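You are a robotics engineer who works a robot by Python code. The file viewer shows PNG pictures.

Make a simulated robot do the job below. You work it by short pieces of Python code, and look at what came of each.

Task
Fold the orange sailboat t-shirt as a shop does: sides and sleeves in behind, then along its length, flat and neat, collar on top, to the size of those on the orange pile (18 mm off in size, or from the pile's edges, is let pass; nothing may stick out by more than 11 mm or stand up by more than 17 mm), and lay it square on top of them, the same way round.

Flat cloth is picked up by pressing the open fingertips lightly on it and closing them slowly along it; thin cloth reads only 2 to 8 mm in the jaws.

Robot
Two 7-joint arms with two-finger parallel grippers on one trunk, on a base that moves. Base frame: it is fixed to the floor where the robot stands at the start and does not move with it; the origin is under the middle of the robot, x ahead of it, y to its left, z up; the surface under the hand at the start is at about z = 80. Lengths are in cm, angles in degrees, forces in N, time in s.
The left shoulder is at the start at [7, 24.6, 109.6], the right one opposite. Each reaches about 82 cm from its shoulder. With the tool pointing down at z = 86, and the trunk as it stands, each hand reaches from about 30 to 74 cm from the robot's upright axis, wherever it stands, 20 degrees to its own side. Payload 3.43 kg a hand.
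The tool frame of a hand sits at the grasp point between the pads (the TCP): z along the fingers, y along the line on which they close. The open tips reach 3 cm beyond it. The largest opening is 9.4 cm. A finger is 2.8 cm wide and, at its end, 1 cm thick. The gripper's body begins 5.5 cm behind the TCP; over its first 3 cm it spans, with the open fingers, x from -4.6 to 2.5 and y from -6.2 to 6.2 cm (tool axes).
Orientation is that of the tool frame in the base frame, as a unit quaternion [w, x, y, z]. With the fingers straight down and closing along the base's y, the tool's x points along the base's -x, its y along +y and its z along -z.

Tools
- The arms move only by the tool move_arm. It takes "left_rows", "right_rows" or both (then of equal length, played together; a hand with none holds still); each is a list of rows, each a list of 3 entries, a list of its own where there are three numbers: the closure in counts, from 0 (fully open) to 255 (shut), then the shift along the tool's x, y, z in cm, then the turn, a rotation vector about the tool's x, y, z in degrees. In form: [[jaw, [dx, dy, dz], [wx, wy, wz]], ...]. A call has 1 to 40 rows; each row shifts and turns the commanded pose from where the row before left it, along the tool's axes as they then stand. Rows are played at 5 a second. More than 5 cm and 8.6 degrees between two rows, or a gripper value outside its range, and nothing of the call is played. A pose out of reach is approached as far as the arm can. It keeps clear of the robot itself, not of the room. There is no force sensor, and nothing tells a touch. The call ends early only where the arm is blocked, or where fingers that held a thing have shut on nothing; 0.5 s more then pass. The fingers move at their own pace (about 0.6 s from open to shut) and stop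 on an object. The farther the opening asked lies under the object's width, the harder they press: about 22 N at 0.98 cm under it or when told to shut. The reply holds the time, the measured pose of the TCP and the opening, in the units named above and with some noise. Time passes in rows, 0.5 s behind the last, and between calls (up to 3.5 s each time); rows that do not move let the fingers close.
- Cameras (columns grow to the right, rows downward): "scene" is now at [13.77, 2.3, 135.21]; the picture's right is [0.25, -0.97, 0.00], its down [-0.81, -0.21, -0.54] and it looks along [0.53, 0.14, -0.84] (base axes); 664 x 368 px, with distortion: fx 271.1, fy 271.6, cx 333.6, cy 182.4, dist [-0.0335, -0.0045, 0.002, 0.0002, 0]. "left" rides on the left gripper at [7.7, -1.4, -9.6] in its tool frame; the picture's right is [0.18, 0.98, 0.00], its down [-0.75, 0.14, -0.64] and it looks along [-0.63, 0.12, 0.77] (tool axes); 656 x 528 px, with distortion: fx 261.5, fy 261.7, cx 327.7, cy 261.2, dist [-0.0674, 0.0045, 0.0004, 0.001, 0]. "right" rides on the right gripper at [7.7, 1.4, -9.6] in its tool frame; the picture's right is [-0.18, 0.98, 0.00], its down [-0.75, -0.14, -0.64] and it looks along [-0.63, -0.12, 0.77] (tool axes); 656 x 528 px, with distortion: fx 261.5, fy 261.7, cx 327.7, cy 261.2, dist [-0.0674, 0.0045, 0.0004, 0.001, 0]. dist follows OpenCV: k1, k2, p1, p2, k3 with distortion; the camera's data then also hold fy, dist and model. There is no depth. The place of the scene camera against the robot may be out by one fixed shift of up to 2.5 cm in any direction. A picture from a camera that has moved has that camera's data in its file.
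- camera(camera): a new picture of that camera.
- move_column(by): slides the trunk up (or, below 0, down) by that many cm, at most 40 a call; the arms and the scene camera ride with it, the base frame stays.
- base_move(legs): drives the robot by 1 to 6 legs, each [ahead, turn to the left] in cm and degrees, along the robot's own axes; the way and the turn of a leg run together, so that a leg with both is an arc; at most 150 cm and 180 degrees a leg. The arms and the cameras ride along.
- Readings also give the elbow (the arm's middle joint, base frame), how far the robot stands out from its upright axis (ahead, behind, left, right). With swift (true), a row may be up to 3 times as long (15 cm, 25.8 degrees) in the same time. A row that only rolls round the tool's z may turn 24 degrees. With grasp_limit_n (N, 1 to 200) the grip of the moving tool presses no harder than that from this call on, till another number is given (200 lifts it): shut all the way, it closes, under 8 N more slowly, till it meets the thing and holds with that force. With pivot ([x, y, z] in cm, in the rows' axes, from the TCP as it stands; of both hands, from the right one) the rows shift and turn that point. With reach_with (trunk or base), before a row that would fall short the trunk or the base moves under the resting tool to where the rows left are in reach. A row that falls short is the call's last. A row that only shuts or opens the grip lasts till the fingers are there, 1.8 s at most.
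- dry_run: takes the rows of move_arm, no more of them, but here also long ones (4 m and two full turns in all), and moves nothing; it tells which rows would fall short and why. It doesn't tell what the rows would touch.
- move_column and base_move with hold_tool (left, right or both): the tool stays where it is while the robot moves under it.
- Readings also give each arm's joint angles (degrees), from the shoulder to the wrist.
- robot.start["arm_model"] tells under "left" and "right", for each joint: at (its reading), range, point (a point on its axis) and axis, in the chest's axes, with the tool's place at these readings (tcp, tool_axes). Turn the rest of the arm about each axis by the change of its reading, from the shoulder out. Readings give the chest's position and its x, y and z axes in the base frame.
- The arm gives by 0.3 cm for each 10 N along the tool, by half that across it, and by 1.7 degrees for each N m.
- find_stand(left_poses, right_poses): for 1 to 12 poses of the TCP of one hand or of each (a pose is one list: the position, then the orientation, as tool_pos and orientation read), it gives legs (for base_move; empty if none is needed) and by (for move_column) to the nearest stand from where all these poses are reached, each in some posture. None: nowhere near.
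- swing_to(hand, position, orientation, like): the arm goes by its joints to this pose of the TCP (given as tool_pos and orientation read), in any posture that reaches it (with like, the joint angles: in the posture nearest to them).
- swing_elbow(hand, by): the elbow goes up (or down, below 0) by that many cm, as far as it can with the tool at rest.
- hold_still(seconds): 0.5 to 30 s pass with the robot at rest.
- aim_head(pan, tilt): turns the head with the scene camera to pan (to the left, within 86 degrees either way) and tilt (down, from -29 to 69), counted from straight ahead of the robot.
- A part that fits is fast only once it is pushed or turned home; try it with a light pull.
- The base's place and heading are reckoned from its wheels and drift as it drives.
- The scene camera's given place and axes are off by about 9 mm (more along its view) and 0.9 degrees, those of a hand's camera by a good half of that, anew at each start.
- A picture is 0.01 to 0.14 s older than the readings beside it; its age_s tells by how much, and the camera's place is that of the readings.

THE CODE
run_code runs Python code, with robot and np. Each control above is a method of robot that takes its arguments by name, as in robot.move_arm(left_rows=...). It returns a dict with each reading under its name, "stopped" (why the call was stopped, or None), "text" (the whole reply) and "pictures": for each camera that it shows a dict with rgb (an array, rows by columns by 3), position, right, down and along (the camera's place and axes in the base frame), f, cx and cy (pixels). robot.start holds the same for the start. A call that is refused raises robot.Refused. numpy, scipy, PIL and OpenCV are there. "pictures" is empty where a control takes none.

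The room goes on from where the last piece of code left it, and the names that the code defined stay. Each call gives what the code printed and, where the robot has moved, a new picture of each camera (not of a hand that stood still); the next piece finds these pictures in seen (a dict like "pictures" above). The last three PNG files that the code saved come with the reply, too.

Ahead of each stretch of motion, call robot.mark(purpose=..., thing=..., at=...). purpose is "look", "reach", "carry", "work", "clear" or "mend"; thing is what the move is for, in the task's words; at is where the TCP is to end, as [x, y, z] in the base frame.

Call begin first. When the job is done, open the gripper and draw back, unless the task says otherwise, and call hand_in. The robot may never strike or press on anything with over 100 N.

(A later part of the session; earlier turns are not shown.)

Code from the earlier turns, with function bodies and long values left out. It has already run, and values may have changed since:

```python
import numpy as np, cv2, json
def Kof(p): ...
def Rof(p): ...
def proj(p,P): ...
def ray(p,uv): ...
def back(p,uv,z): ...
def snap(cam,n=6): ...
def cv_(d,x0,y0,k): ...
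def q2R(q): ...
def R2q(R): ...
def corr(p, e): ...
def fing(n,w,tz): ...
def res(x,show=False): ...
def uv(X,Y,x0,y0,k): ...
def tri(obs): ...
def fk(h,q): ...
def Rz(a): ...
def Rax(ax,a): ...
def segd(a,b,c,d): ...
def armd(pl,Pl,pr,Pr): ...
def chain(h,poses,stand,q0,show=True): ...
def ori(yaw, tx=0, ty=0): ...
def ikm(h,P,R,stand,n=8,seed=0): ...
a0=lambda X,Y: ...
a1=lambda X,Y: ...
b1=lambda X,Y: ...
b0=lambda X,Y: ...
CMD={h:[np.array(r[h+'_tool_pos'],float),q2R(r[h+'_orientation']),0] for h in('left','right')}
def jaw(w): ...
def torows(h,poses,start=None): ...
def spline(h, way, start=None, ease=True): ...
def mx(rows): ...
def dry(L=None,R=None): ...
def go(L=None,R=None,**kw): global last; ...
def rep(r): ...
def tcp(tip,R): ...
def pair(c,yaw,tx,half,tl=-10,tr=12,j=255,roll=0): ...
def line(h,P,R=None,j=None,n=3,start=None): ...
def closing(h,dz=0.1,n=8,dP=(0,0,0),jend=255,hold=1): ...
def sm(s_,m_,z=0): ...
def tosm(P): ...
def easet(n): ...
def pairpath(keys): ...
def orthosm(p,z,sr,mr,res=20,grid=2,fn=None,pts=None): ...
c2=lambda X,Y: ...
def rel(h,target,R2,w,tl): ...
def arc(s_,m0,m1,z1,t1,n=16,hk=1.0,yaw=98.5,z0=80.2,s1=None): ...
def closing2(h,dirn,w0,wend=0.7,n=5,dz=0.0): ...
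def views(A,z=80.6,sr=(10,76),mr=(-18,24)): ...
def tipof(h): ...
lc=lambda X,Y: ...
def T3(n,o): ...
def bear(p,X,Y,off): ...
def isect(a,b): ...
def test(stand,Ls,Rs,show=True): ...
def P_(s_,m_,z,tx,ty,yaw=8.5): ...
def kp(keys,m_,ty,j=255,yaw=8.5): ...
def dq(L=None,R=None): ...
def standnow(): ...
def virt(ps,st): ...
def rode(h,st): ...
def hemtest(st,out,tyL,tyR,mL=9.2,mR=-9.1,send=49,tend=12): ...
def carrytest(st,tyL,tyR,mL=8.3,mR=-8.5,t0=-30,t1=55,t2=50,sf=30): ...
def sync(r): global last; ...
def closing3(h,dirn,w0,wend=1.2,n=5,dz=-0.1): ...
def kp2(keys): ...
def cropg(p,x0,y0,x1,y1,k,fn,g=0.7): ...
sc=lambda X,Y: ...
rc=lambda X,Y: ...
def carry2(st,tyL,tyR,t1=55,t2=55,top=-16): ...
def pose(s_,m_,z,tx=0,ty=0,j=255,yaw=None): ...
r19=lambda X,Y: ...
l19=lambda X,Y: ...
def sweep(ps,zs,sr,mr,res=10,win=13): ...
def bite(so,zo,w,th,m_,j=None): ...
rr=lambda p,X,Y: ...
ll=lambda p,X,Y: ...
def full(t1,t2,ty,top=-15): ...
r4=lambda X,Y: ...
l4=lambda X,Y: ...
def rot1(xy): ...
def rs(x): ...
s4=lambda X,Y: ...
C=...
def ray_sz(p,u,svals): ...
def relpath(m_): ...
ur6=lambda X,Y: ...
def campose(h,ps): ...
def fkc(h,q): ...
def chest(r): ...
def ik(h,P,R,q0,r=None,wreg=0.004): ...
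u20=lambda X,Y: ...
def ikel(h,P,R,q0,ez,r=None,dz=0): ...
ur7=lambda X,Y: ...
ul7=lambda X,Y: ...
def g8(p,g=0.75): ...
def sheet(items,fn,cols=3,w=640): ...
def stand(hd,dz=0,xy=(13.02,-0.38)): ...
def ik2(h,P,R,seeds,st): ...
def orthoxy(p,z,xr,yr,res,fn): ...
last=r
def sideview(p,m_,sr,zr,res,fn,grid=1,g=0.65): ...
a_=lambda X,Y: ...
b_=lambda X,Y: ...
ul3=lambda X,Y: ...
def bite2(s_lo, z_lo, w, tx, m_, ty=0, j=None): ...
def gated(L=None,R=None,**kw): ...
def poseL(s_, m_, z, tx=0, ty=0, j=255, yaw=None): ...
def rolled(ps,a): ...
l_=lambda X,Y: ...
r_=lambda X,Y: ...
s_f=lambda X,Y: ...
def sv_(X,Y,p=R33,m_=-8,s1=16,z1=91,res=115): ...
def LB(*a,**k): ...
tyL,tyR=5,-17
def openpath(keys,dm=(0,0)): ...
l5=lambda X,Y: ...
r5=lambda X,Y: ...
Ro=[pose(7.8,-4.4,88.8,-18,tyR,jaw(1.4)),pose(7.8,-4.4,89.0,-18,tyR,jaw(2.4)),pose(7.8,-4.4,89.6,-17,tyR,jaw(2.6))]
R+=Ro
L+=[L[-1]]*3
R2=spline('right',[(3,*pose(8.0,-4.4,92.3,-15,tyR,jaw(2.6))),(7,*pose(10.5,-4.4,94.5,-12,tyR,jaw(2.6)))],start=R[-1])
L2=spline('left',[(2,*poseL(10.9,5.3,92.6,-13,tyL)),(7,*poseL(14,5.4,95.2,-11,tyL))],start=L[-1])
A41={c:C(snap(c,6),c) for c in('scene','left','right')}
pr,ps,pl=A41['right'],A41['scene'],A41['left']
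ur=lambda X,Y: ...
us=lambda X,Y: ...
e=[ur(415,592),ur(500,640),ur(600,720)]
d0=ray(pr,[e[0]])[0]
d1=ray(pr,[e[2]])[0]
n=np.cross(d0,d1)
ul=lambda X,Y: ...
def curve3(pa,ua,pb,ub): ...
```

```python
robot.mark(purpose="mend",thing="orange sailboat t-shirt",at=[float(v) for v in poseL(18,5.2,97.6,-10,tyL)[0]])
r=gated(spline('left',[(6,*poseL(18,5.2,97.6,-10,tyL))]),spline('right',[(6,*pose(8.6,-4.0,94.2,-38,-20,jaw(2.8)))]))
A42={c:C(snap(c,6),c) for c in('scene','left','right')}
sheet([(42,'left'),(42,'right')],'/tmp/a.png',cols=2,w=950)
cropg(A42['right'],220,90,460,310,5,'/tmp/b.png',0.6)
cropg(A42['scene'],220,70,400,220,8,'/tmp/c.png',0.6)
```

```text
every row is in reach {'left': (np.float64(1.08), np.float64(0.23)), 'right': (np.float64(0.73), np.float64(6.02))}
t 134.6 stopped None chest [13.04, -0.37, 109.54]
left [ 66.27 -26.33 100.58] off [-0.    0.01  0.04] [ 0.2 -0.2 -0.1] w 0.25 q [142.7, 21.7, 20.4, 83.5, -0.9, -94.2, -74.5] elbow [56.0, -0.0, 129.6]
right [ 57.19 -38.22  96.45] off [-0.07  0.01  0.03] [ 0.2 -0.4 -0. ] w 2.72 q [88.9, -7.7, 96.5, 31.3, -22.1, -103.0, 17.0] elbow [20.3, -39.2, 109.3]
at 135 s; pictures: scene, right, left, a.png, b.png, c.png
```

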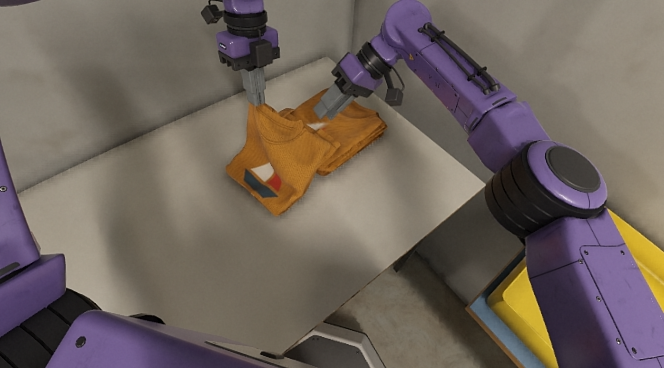

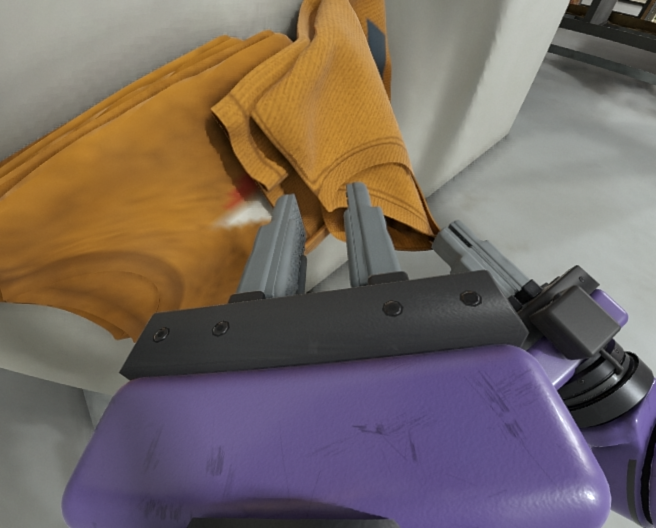

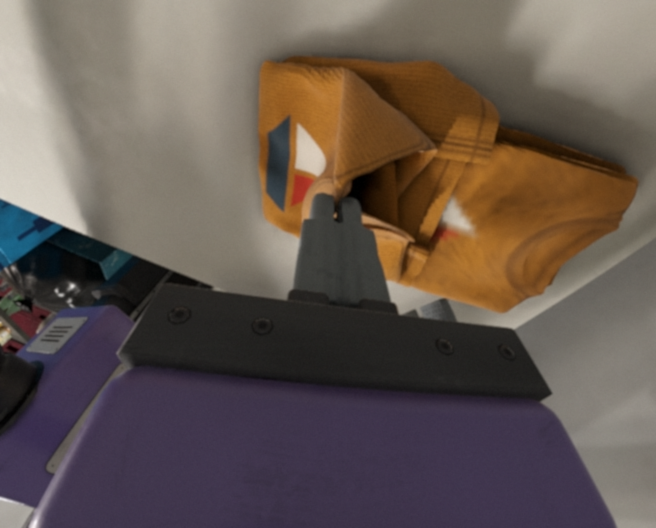

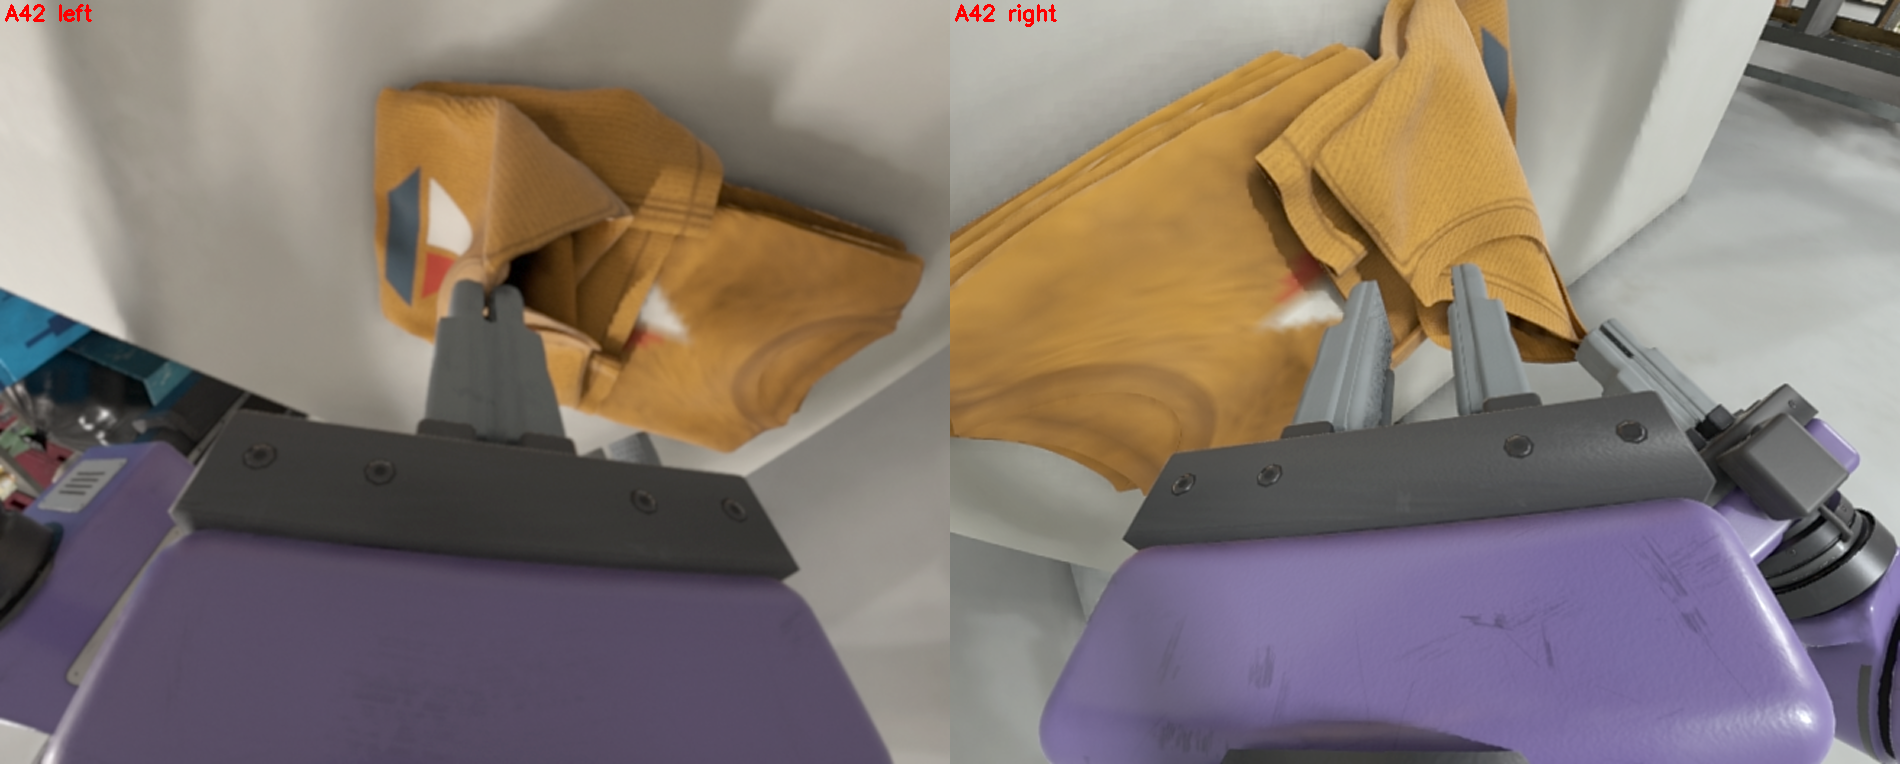

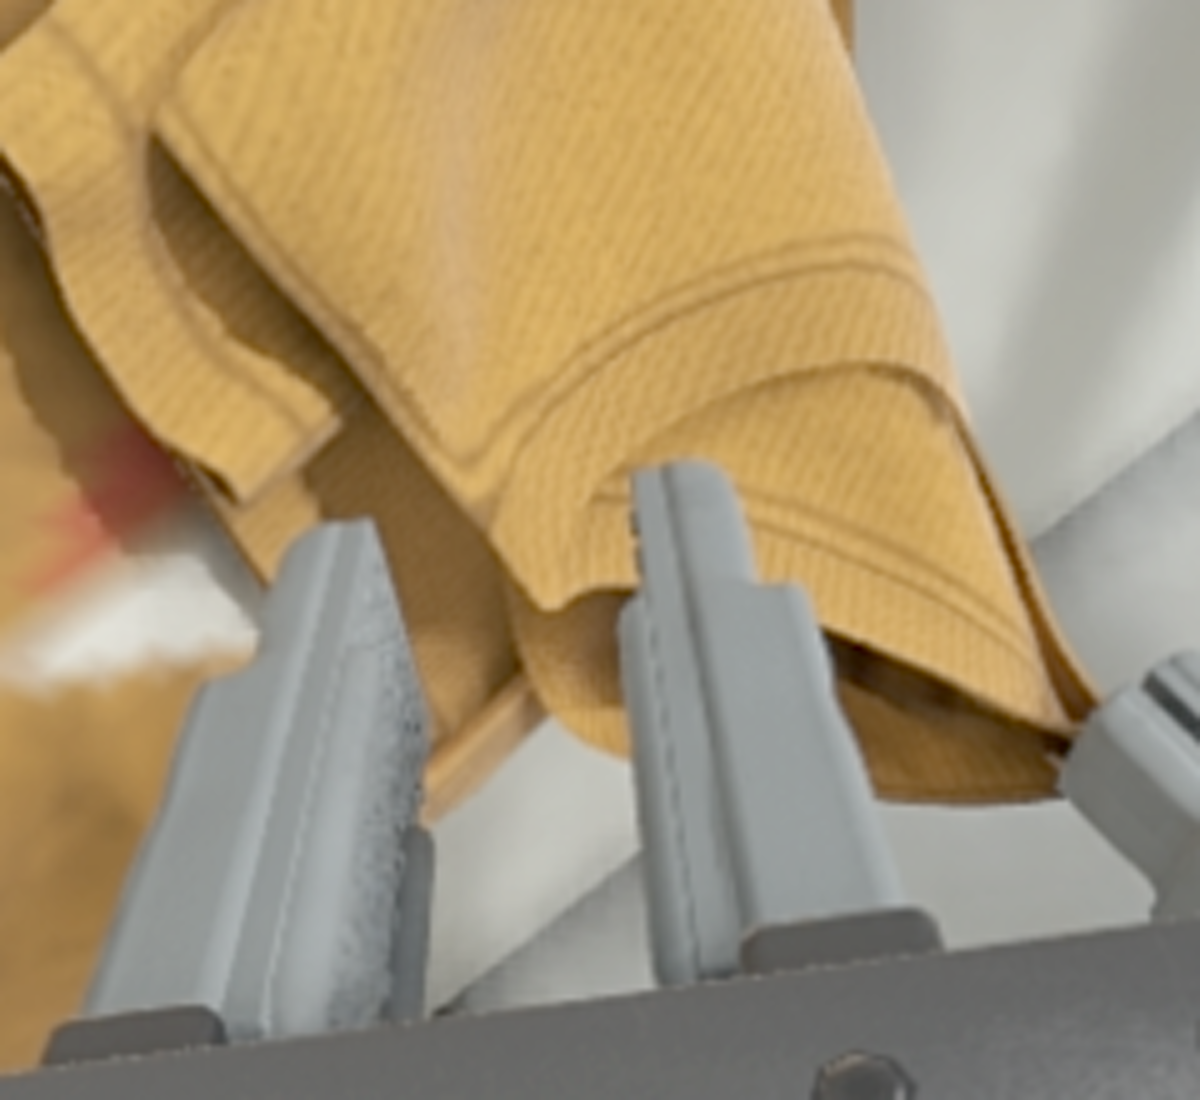

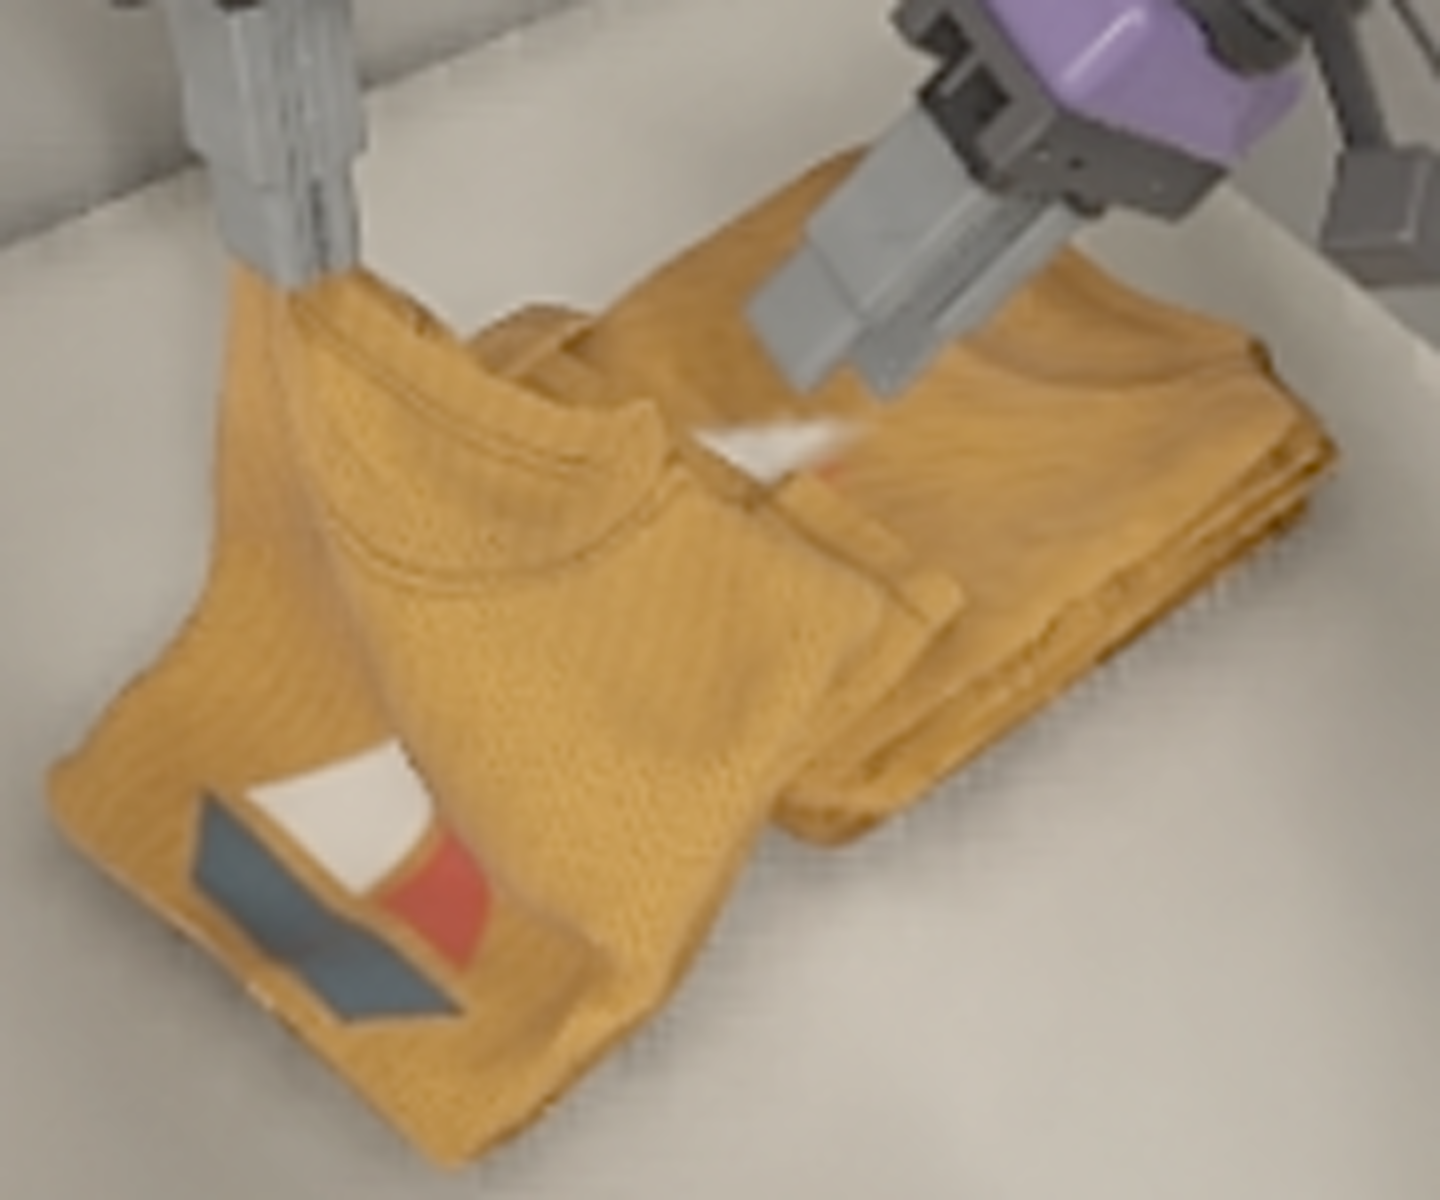

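```python
pr,ps,pl=A42['right'],A42['scene'],A42['left']
T3('tip',[(pr,ur(550,610)),(ps,us(655,402))])
T3('tip3',[(pr,ur(550,610)),(ps,us(655,402)),(pl,(414,241))])
T3('seam junction',[(pr,ur(475,470)),(ps,us(680,462))])
T3('near shoulder',[(pr,ur(152,125)),(ps,us(885,600))])
T3('rib cross',[(pr,ur(590,497)),(ps,us(600,468))])
T3('hem flap corner',[(pr,ur(238,502)),(ps,us(805,472))])
T3('hem near corner',[(pr,(210.5,108.5)),(ps,us(965,598))])
curve3(pr,[ur(520,410),ur(600,340),ur(700,280),ur(820,248)],ps,[us(680,462),us(650,495),us(590,545),us(520,578),us(440,588),us(370,570),us(330,530)])
curve3(pr,[ur(600,592),ur(830,632),ur(950,680)],ps,[us(655,402),us(620,412),us(560,402),us(500,375),us(430,330),us(365,275)])
cropg(pl,330,110,510,300,6,'/tmp/a.png',0.5)
```

```text
tip [10.78  0.34] z 91.04 err 1.9
tip3 [10.82  0.39] z 90.98 err 2.2
seam junction [11.1  -1.05] z 89.5 err 2.0
near shoulder [ 9.28 -7.25] z 87.46 err 0.2
rib cross [12.85  0.46] z 89.78 err 1.0
hem flap corner [ 7.87 -2.55] z 88.2 err 1.3
hem near corner [ 7.43 -8.59] z 87.14 err 0.4
[324. 172.] [13.  -0.2] 88.1 e 0.1
[340. 158.] [14.5 -0.8] 88.6 e 1.0
[360. 146.] [16.4 -1. ] 89.2 e 1.7
[384. 139.] [15.8 -3.4] 92.2 e 0.1
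[340. 208.] [12.1  1.6] 90.7 e 0.1
[386. 216.] [14.7  3. ] 93.4 e 0.0
[410. 226.] [15.8  4. ] 95.2 e 0.2
at 135 s; pictures: a.png
```

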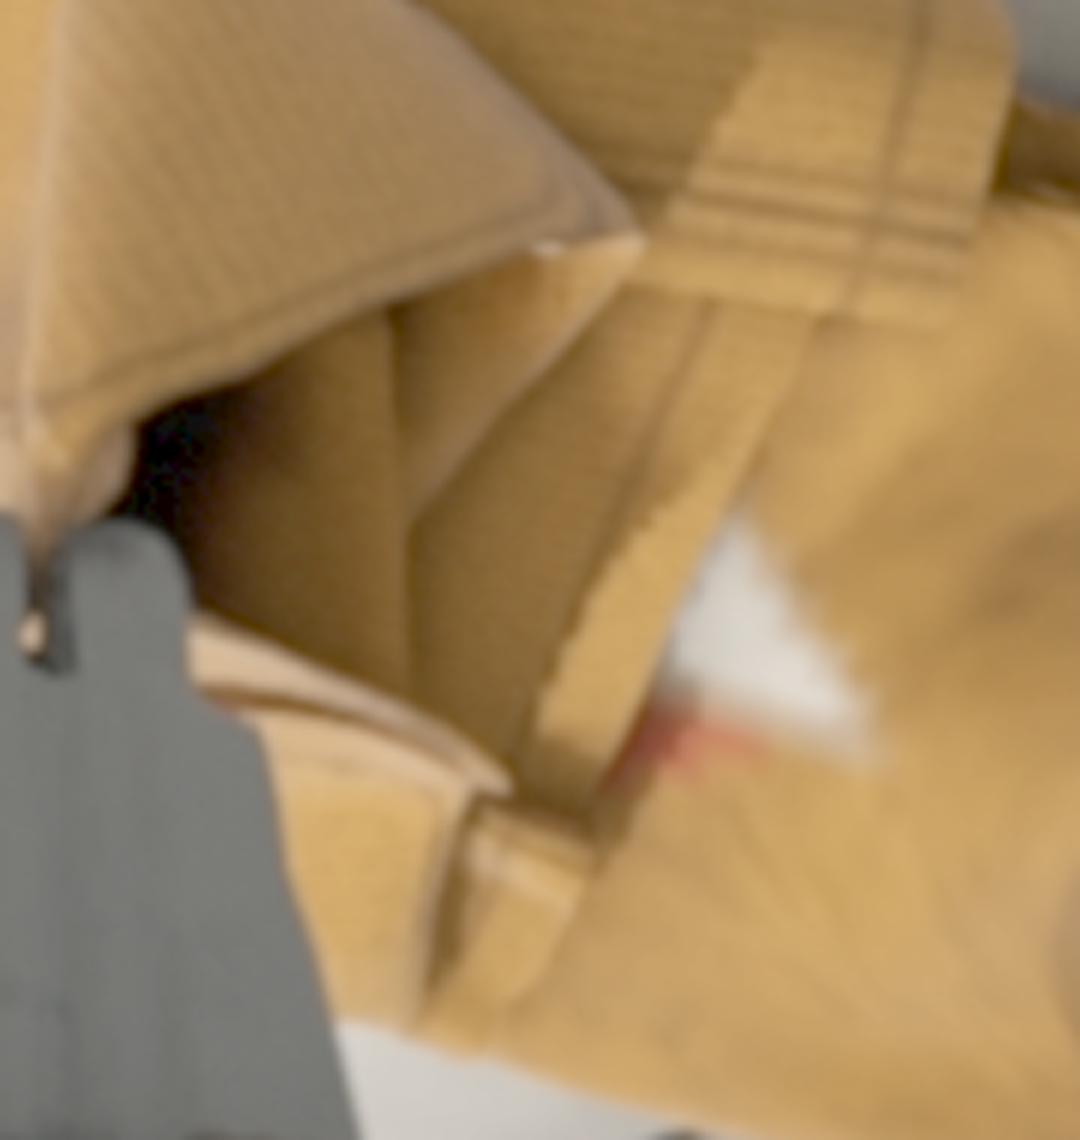

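```python
R_=pose(0,0,0,-38,-20)[1]; f=R_[:,2]; c=R_[:,1]; w=R_[:,0]
def smv(v): return np.r_[tosm(sm(0,0,0)+v),v[2]].round(2)
print('f',smv(f),'c',smv(c),'x',smv(w))
tipP=sm(10.8,0.38,91.0)
for n,P in(('junction',sm(11.1,-1.05,89.5)),('cross',sm(12.85,.46,89.78)),('back1',sm(12.1,1.6,90.7)),('back2',sm(14.7,3,93.4)),('hemflap',sm(7.87,-2.55,88.2))):
    print(n,((P-tipP)@R_).round(2))
G=tipP+1.4*f+0.6*w+0.1*c
print(smv(G-sm(0,0,0)))
gp=lambda P,j:(P-3*f,R_,j)
R=spline('right',[(5,*gp(G-2.4*f,jaw(2.5))),(8,*gp(G,jaw(2.4)))])
robot.mark(purpose="mend",thing="orange sailboat t-shirt",at=[float(v) for v in R[-1][0]])
r=gated(None,R)
A43={c_:C(snap(c_,6),c_) for c_ in('scene','left','right')}
cropg(A43['right'],220,110,420,310,5,'/tmp/b.png',0.6)
cropg(A43['left'],330,110,510,300,5,'/tmp/a.png',0.5)
```

```text
f [ 0.58  0.34 -0.74] c [0.79 0.   0.62] x [ 0.21 -0.94 -0.27]
junction [ 1.81 -0.69  0.8 ]
cross [0.69 0.86 2.12]
back1 [-0.79  0.84  1.39]
back2 [-2.29  4.55  1.38]
hemflap [ 2.89 -4.03 -0.62]
[11.82  0.3  89.86]
right hand would fall short: row 3, 4, 6 (row 3: joint 2 at its end (1 is at the shoulder); short by 0.9 cm and 0.0 degrees; no clear posture reaches the last pose from here; it does with the base 10.0 cm ahead and 0.0 to the left; it does with the tool turned {'right': (np.float64(1.22), np.float64(0.0))}
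Traceback (most recent call last):
  File "code128", line 12, in <module>
    r=gated(None,R)
  File "code105", line 3, in gated
    if not t.startswith('every row'): raise RuntimeError('not in reach')
                                      ^^^^^^^^^^^^^^^^^^^^^^^^^^^^^^^^^^
RuntimeError: not in reach
at 135 s; pictures: scene
```

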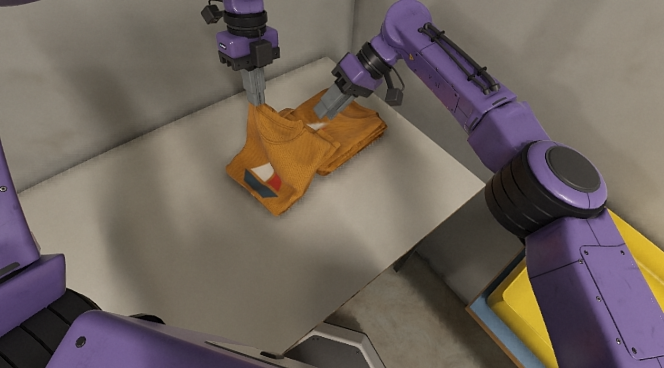

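```python
for tx,ty in((-38,-28),(-32,-22),(-30,-28),(-25,-20),(-35,-33)):
    R_=pose(0,0,0,tx,ty)[1]; f=R_[:,2]; c=R_[:,1]; w=R_[:,0]
    G=tipP+1.4*f+0.6*w+0.1*c
    gp=lambda P,j:(P-3*f,R_,j)
    R=spline('right',[(5,*gp(G-2.4*f,jaw(2.5))),(8,*gp(G,jaw(2.4)))])
    print(tx,ty,dq(None,R)[:110], [((P-tipP)@R_).round(1).tolist() for P in(sm(11.1,-1.05,89.5),sm(12.85,.46,89.78),sm(12.1,1.6,90.7),sm(14.7,3,93.4))])
```

```text
-38 -28 every row is in reach [[1.9, -0.7, 0.5], [1.0, 0.9, 2.0], [-0.6, 0.8, 1.5], [-2.1, 4.6, 1.7]]
-32 -22 every row is in reach [[1.9, -0.5, 0.8], [0.7, 1.1, 2.0], [-0.8, 0.9, 1.3], [-2.4, 4.6, 1.0]]
-30 -28 every row is in reach [[1.9, -0.5, 0.6], [0.9, 1.2, 1.9], [-0.7, 1.0, 1.4], [-2.4, 4.6, 1.1]]
-25 -20 every row is in reach [[1.9, -0.4, 0.9], [0.6, 1.3, 1.9], [-0.9, 1.1, 1.2], [-2.6, 4.5, 0.4]]
-35 -33 every row is in reach [[2.0, -0.6, 0.4], [1.1, 1.0, 1.9], [-0.5, 0.9, 1.5], [-2.0, 4.6, 1.7]]
at 135 s; pictures: scene
```

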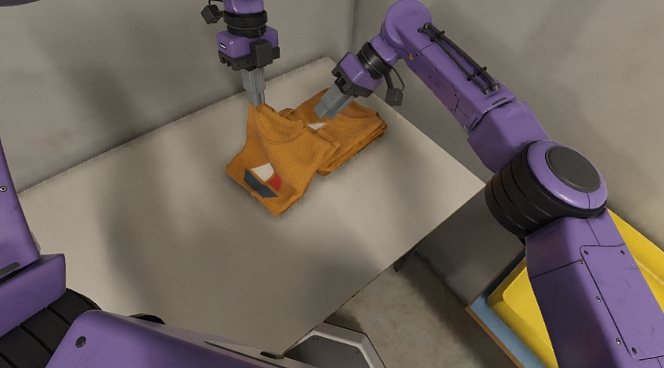

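```python
R_=pose(0,0,0,-32,-22)[1]; f=R_[:,2]; c=R_[:,1]; w=R_[:,0]
G=tipP+1.45*f+0.6*w+0.2*c
gp=lambda P,j:(P-3*f,R_,j)
R=spline('right',[(5,*gp(G-2.4*f,jaw(2.6))),(8,*gp(G,jaw(2.6)))])
robot.mark(purpose="mend",thing="orange sailboat t-shirt",at=[float(v) for v in R[-1][0]])
r=gated(None,R)
A43={c_:C(snap(c_,6),c_) for c_ in('scene','left','right')}
cropg(A43['right'],220,110,420,310,5,'/tmp/b.png',0.6)
cropg(A43['left'],330,110,510,300,5,'/tmp/a.png',0.5)
```

```text
every row is in reach {'right': (np.float64(1.22), np.float64(1.59))}
t 137.6 stopped None chest [13.04, -0.37, 109.54]
left [ 66.25 -26.36 100.56] off [-0.02 -0.02  0.02] [ 0.3 -0.1 -0.2] w 0.25 q [142.6, 21.7, 20.4, 83.4, -0.8, -94.2, -74.4] elbow [55.9, -0.0, 129.6]
right [ 61.05 -34.24  92.2 ] off [0.01 0.   0.07] [ 0.1 -0.3 -0.1] w 2.63 q [87.1, -16.1, 91.0, 26.5, -29.0, -91.1, 10.7] elbow [22.7, -35.7, 108.2]
at 138 s; pictures: scene, right, b.png, a.png
```

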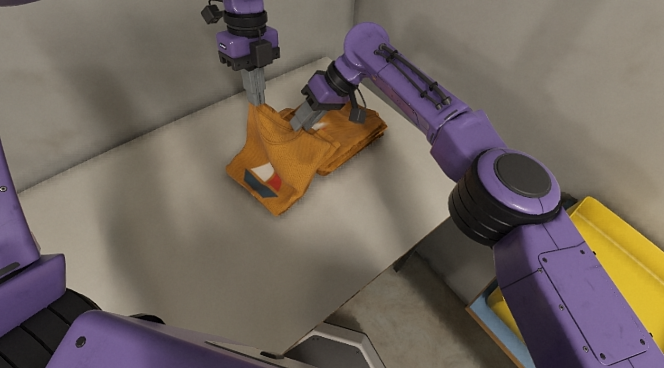

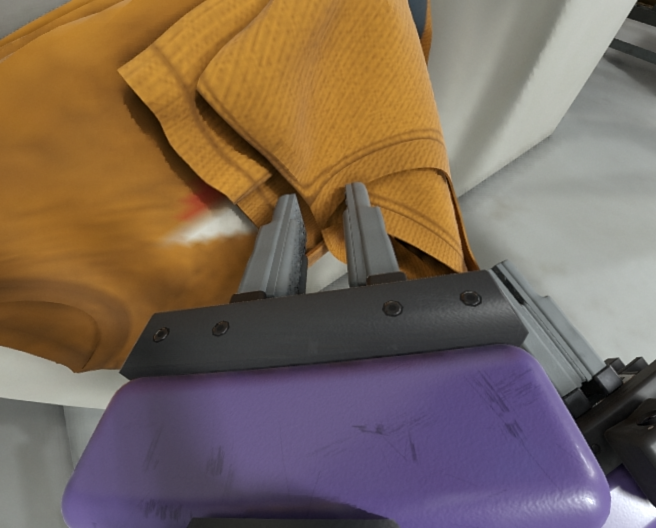

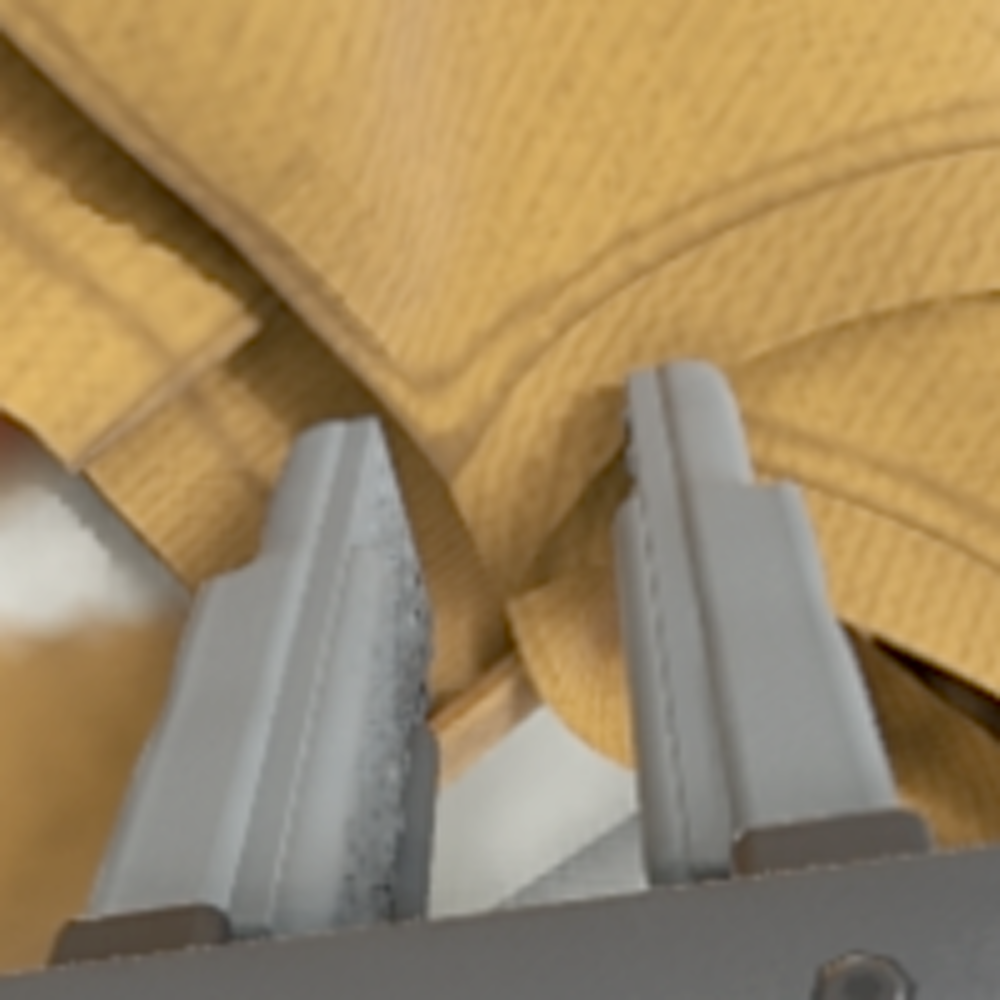

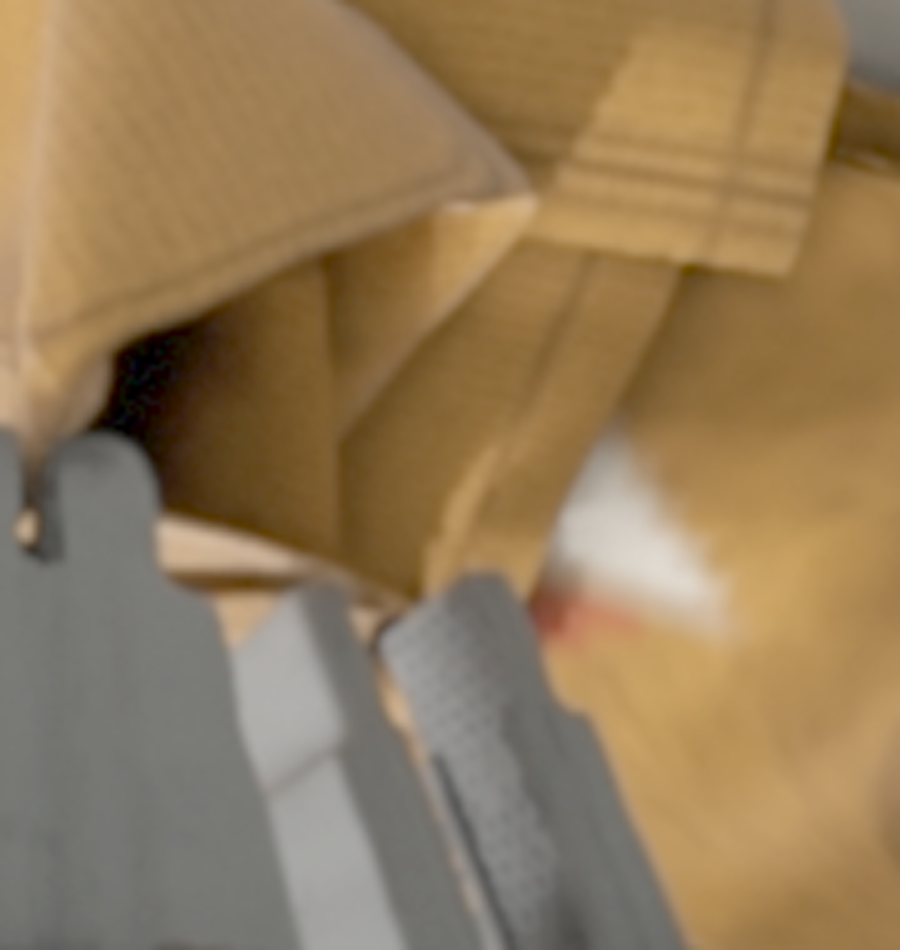

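```python
pr3=A43['right']; Pt=np.array(last['right_tool_pos']); Rt=q2R(last['right_orientation'])
for n,P in(('tip',tipP),('junction',sm(11.1,-1.05,89.5)),('hemflap',sm(7.87,-2.55,88.2))):
    u=proj(pr3,P); print(n,((u+.5-[220,110])*5).round(0))
for n,(X,Y) in(('tip',(512,598)),('junc',(425,400))):
    d=ray(pr3,[uv(X,Y,220,110,5)])[0]; o=(pr3['position']-Pt)@Rt; d=d@Rt
    print(n,[(o+d*(x-o[0])/d[0]).round(2).tolist() for x in(1.4,0.7,0,-0.7,-1.4)])
cropg(A43['scene'],270,95,340,150,14,'/tmp/b.png',0.6)
```

```text
tip [515. 623.]
junction [429. 442.]
hemflap [ 46. 454.]
tip [[1.4, 0.17, -0.96], [0.7, 0.01, 0.13], [0.0, -0.15, 1.22], [-0.7, -0.31, 2.3], [-1.4, -0.47, 3.39]]
junc [[1.4, -0.86, 3.23], [0.7, -1.14, 4.82], [0.0, -1.42, 6.41], [-0.7, -1.71, 8.0], [-1.4, -1.99, 9.59]]
at 138 s; pictures: b.png
```

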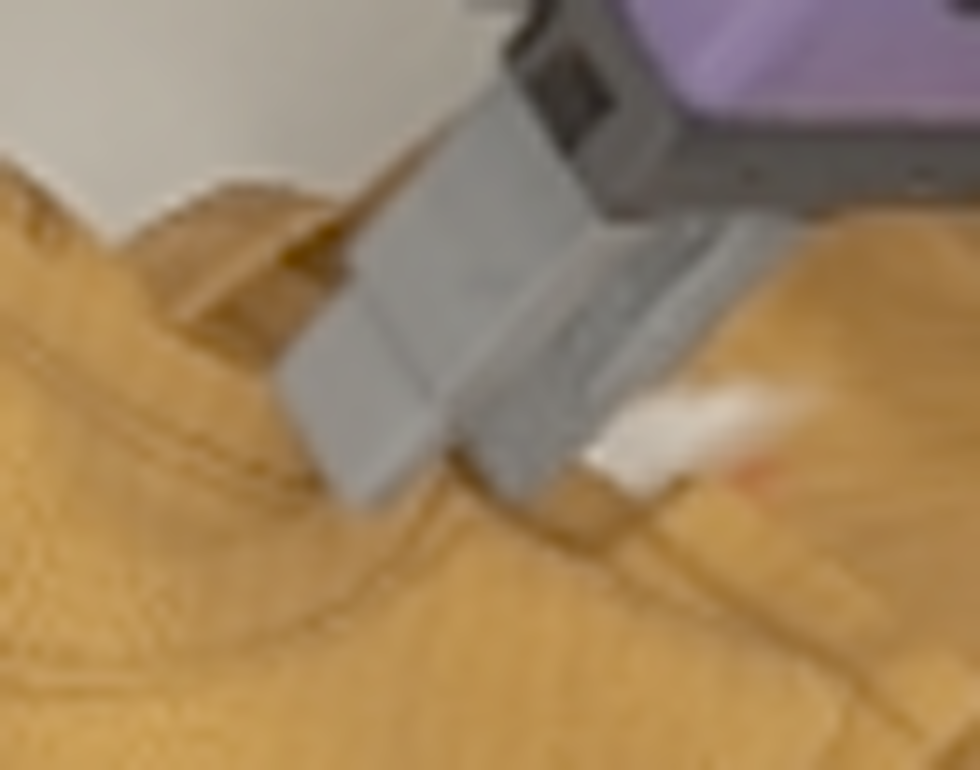

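```python
G2=G+0.65*f-0.45*c+0.2*w
R=[gp(G+0.35*f-0.25*c+0.1*w,jaw(2.3)),gp(G2,jaw(1.6)),gp(G2,jaw(0.8)),gp(G2,255),gp(G2,255),gp(G2,255)]
L=[tuple(CMD['left'])]*len(R)
R2=spline('right',[(3,*pose(13.6,-2.2,92.3,-26,-20)),(8,*pose(18,-5.3,97.6,-12,tyR))],start=R[-1])
L2=spline('left',[(8,*poseL(18.3,5.3,97.7,-10,tyL))])
robot.mark(purpose="mend",thing="orange sailboat t-shirt",at=[float(v) for v in R2[-1][0]])
r=gated(L+L2,R+R2)
A44={c_:C(snap(c_,6),c_) for c_ in('scene','left','right')}
sheet([(44,'left'),(44,'right')],'/tmp/a.png',cols=2,w=950)
cropg(A44['scene'],210,70,400,230,8,'/tmp/c.png',0.6)
```

```text
every row is in reach {'left': (np.float64(0.05), np.float64(0.0)), 'right': (np.float64(2.06), np.float64(3.61))}
t 150.7 stopped None chest [13.02, -0.35, 109.49]
left [ 66.3  -26.05 100.72] off [-0.03 -0.02  0.08] [ 0.2 -0.2 -0.2] w 0.25 q [143.2, 22.0, 20.2, 83.9, -0.9, -94.4, -74.5] elbow [55.9, 0.3, 129.6]
right [ 54.72 -27.99 100.41] off [-0.02 -0.06  0.  ] [ 0.1 -0.2 -0.3] w 0.0 q [105.4, -0.5, 85.9, 72.4, -41.8, -84.6, 37.7] elbow [17.2, -41.1, 117.0]
at 151 s; pictures: scene, right, left, a.png, c.png
```

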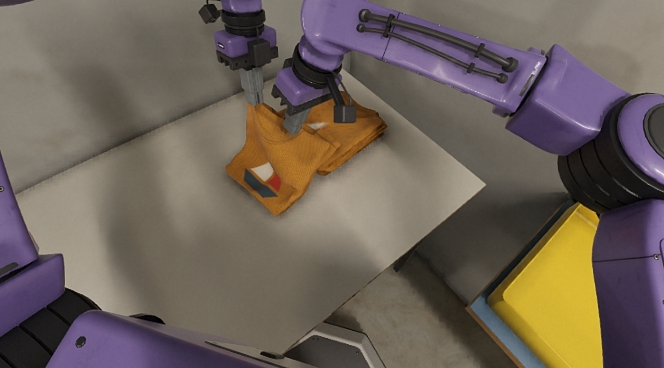

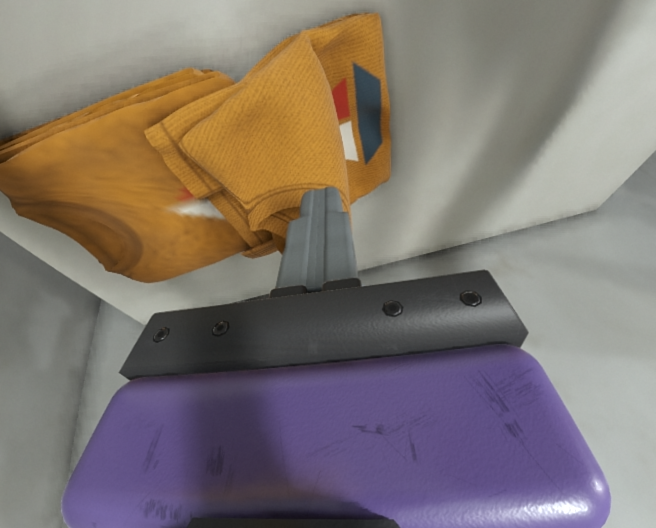

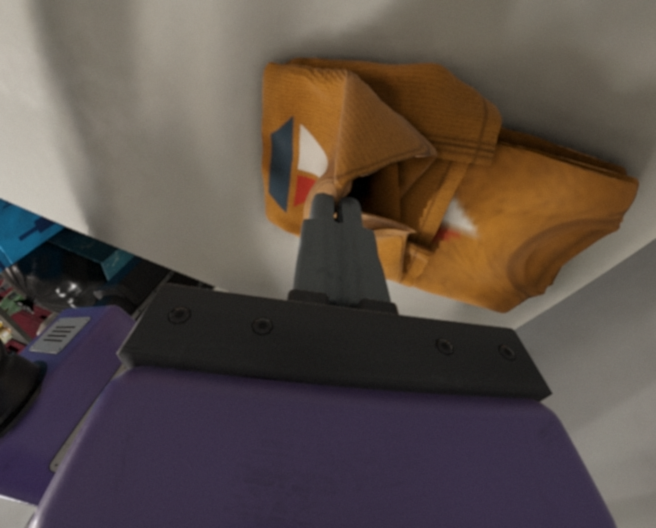

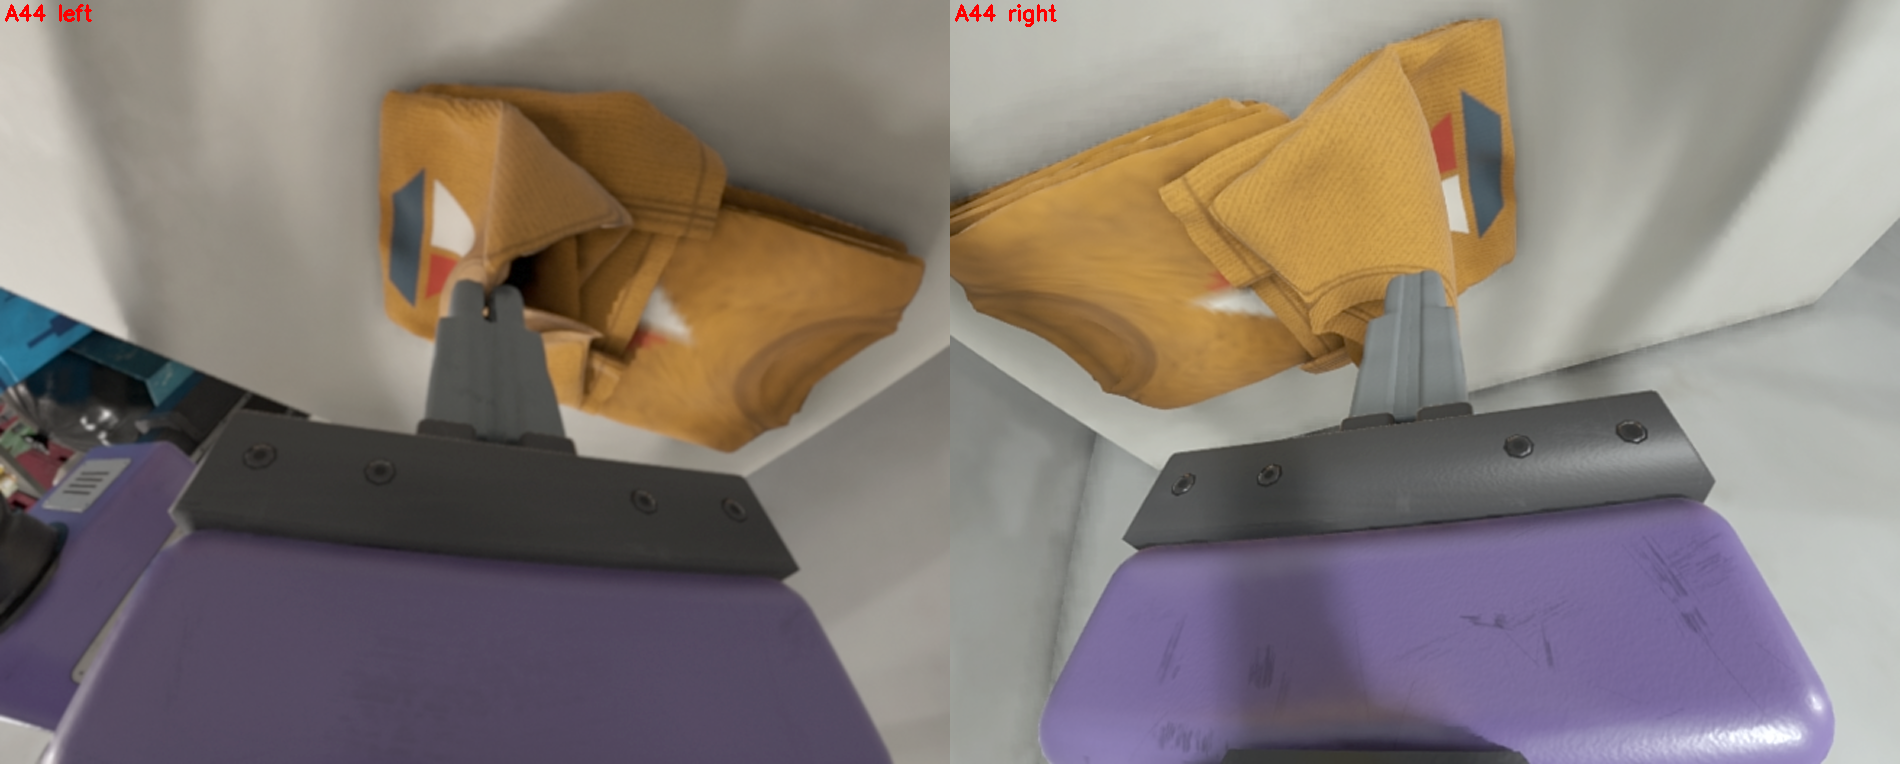

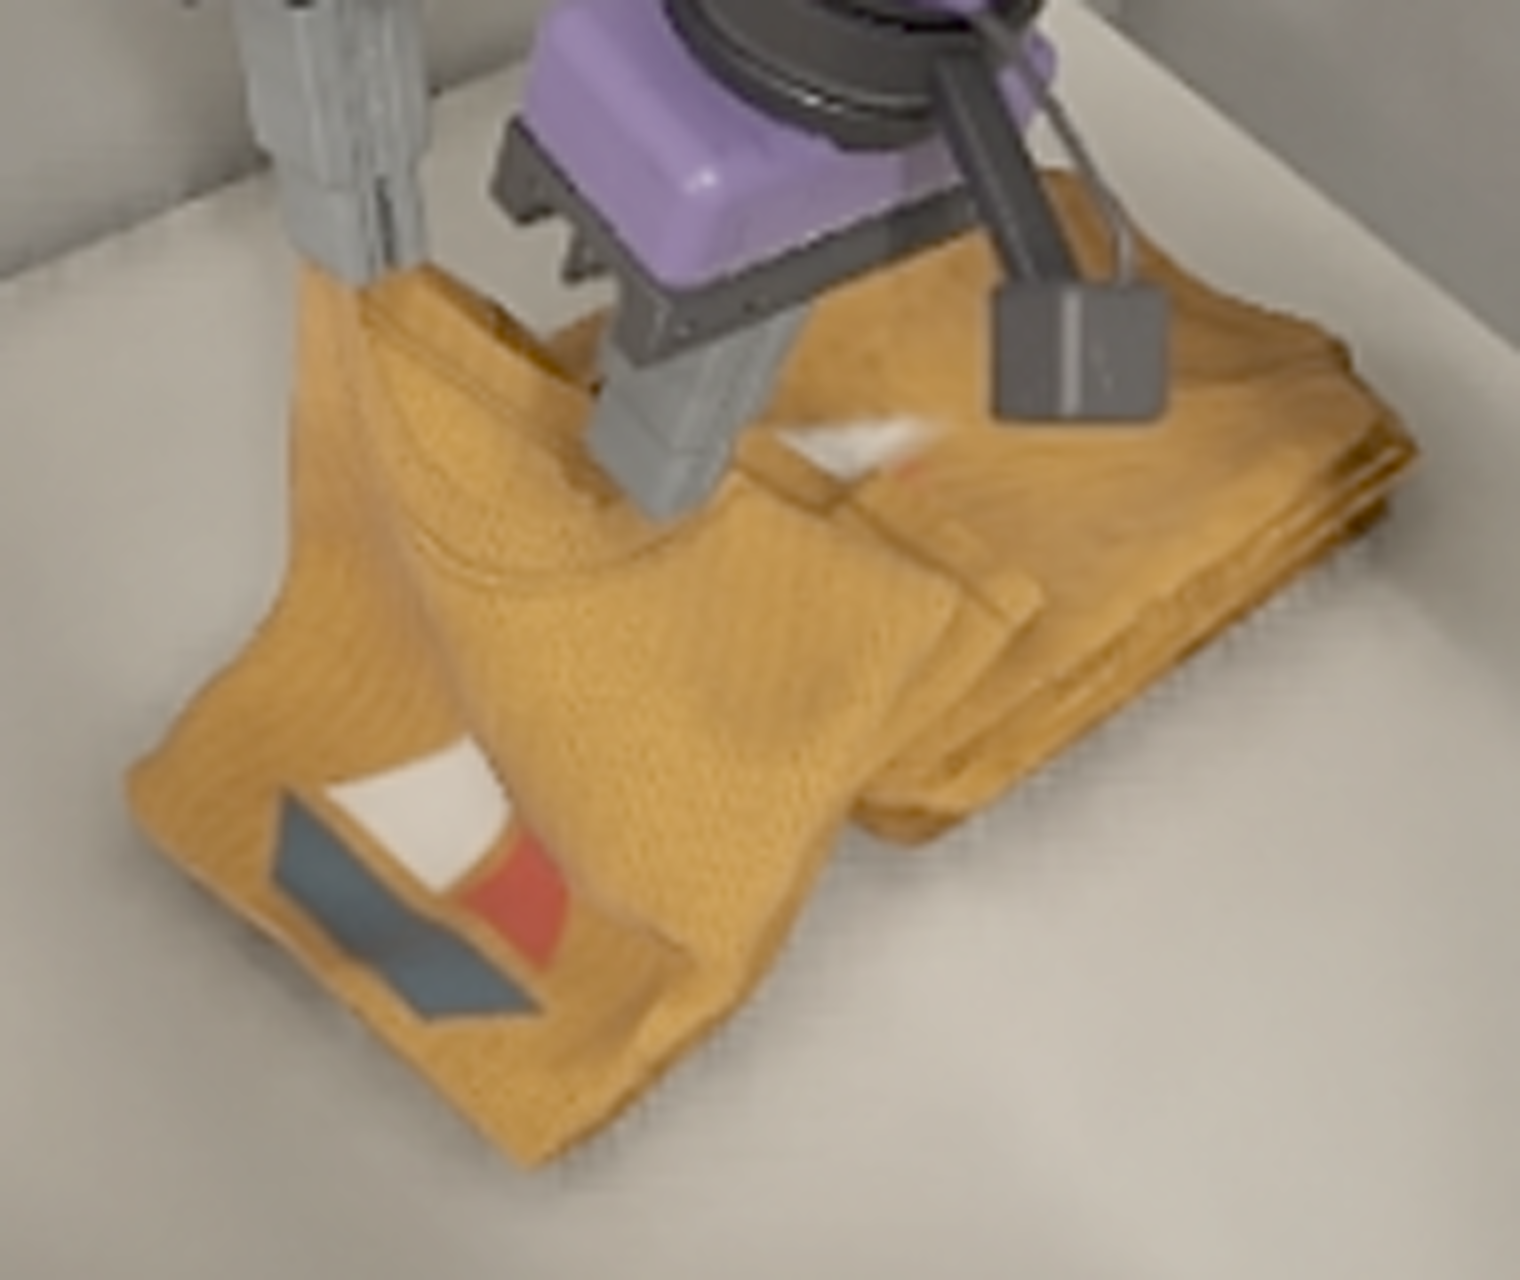

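```python
pl3=A43['left']
for P in([-0.5,-0.25,2.0],[-1.0,-0.4,2.8],[-1.4,-0.47,3.4],[0,-.15,1.2],[1.4,-1.3,3],[-1.4,-1.3,3],[1.4,1.3,3],[-1.4,1.3,3]):
    W=Pt+Rt@np.array(P); print(P,((proj(pl3,W)+.5-[330,110])*5).round(0),((proj(pr3,W)+.5-[220,110])*5).round(0),((proj(A43['scene'],W)+.5-[270,95])*14).round(0))
cropg(pl3,370,200,450,270,12,'/tmp/a.png',0.5)
cropg(A44['right'],170,130,330,270,7,'/tmp/b.png',0.6)
cropg(A44['left'],330,110,510,300,6,'/tmp/c.png',0.5)
```

```text
[-0.5, -0.25, 2.0] [418. 644.] [513. 598.] [430. 364.]
[-1.0, -0.4, 2.8] [425. 589.] [510. 597.] [393. 370.]
[-1.4, -0.47, 3.4] [430. 546.] [512. 598.] [364. 373.]
[0, -0.15, 1.2] [413. 698.] [512. 599.] [470. 358.]
[1.4, -1.3, 3] [384. 637.] [384. 417.] [498. 495.]
[-1.4, -1.3, 3] [475. 564.] [444. 627.] [412. 356.]
[1.4, 1.3, 3] [271. 650.] [623. 373.] [388. 505.]
[-1.4, 1.3, 3] [355. 573.] [658. 593.] [300. 362.]
at 151 s; pictures: a.png, b.png, c.png
```

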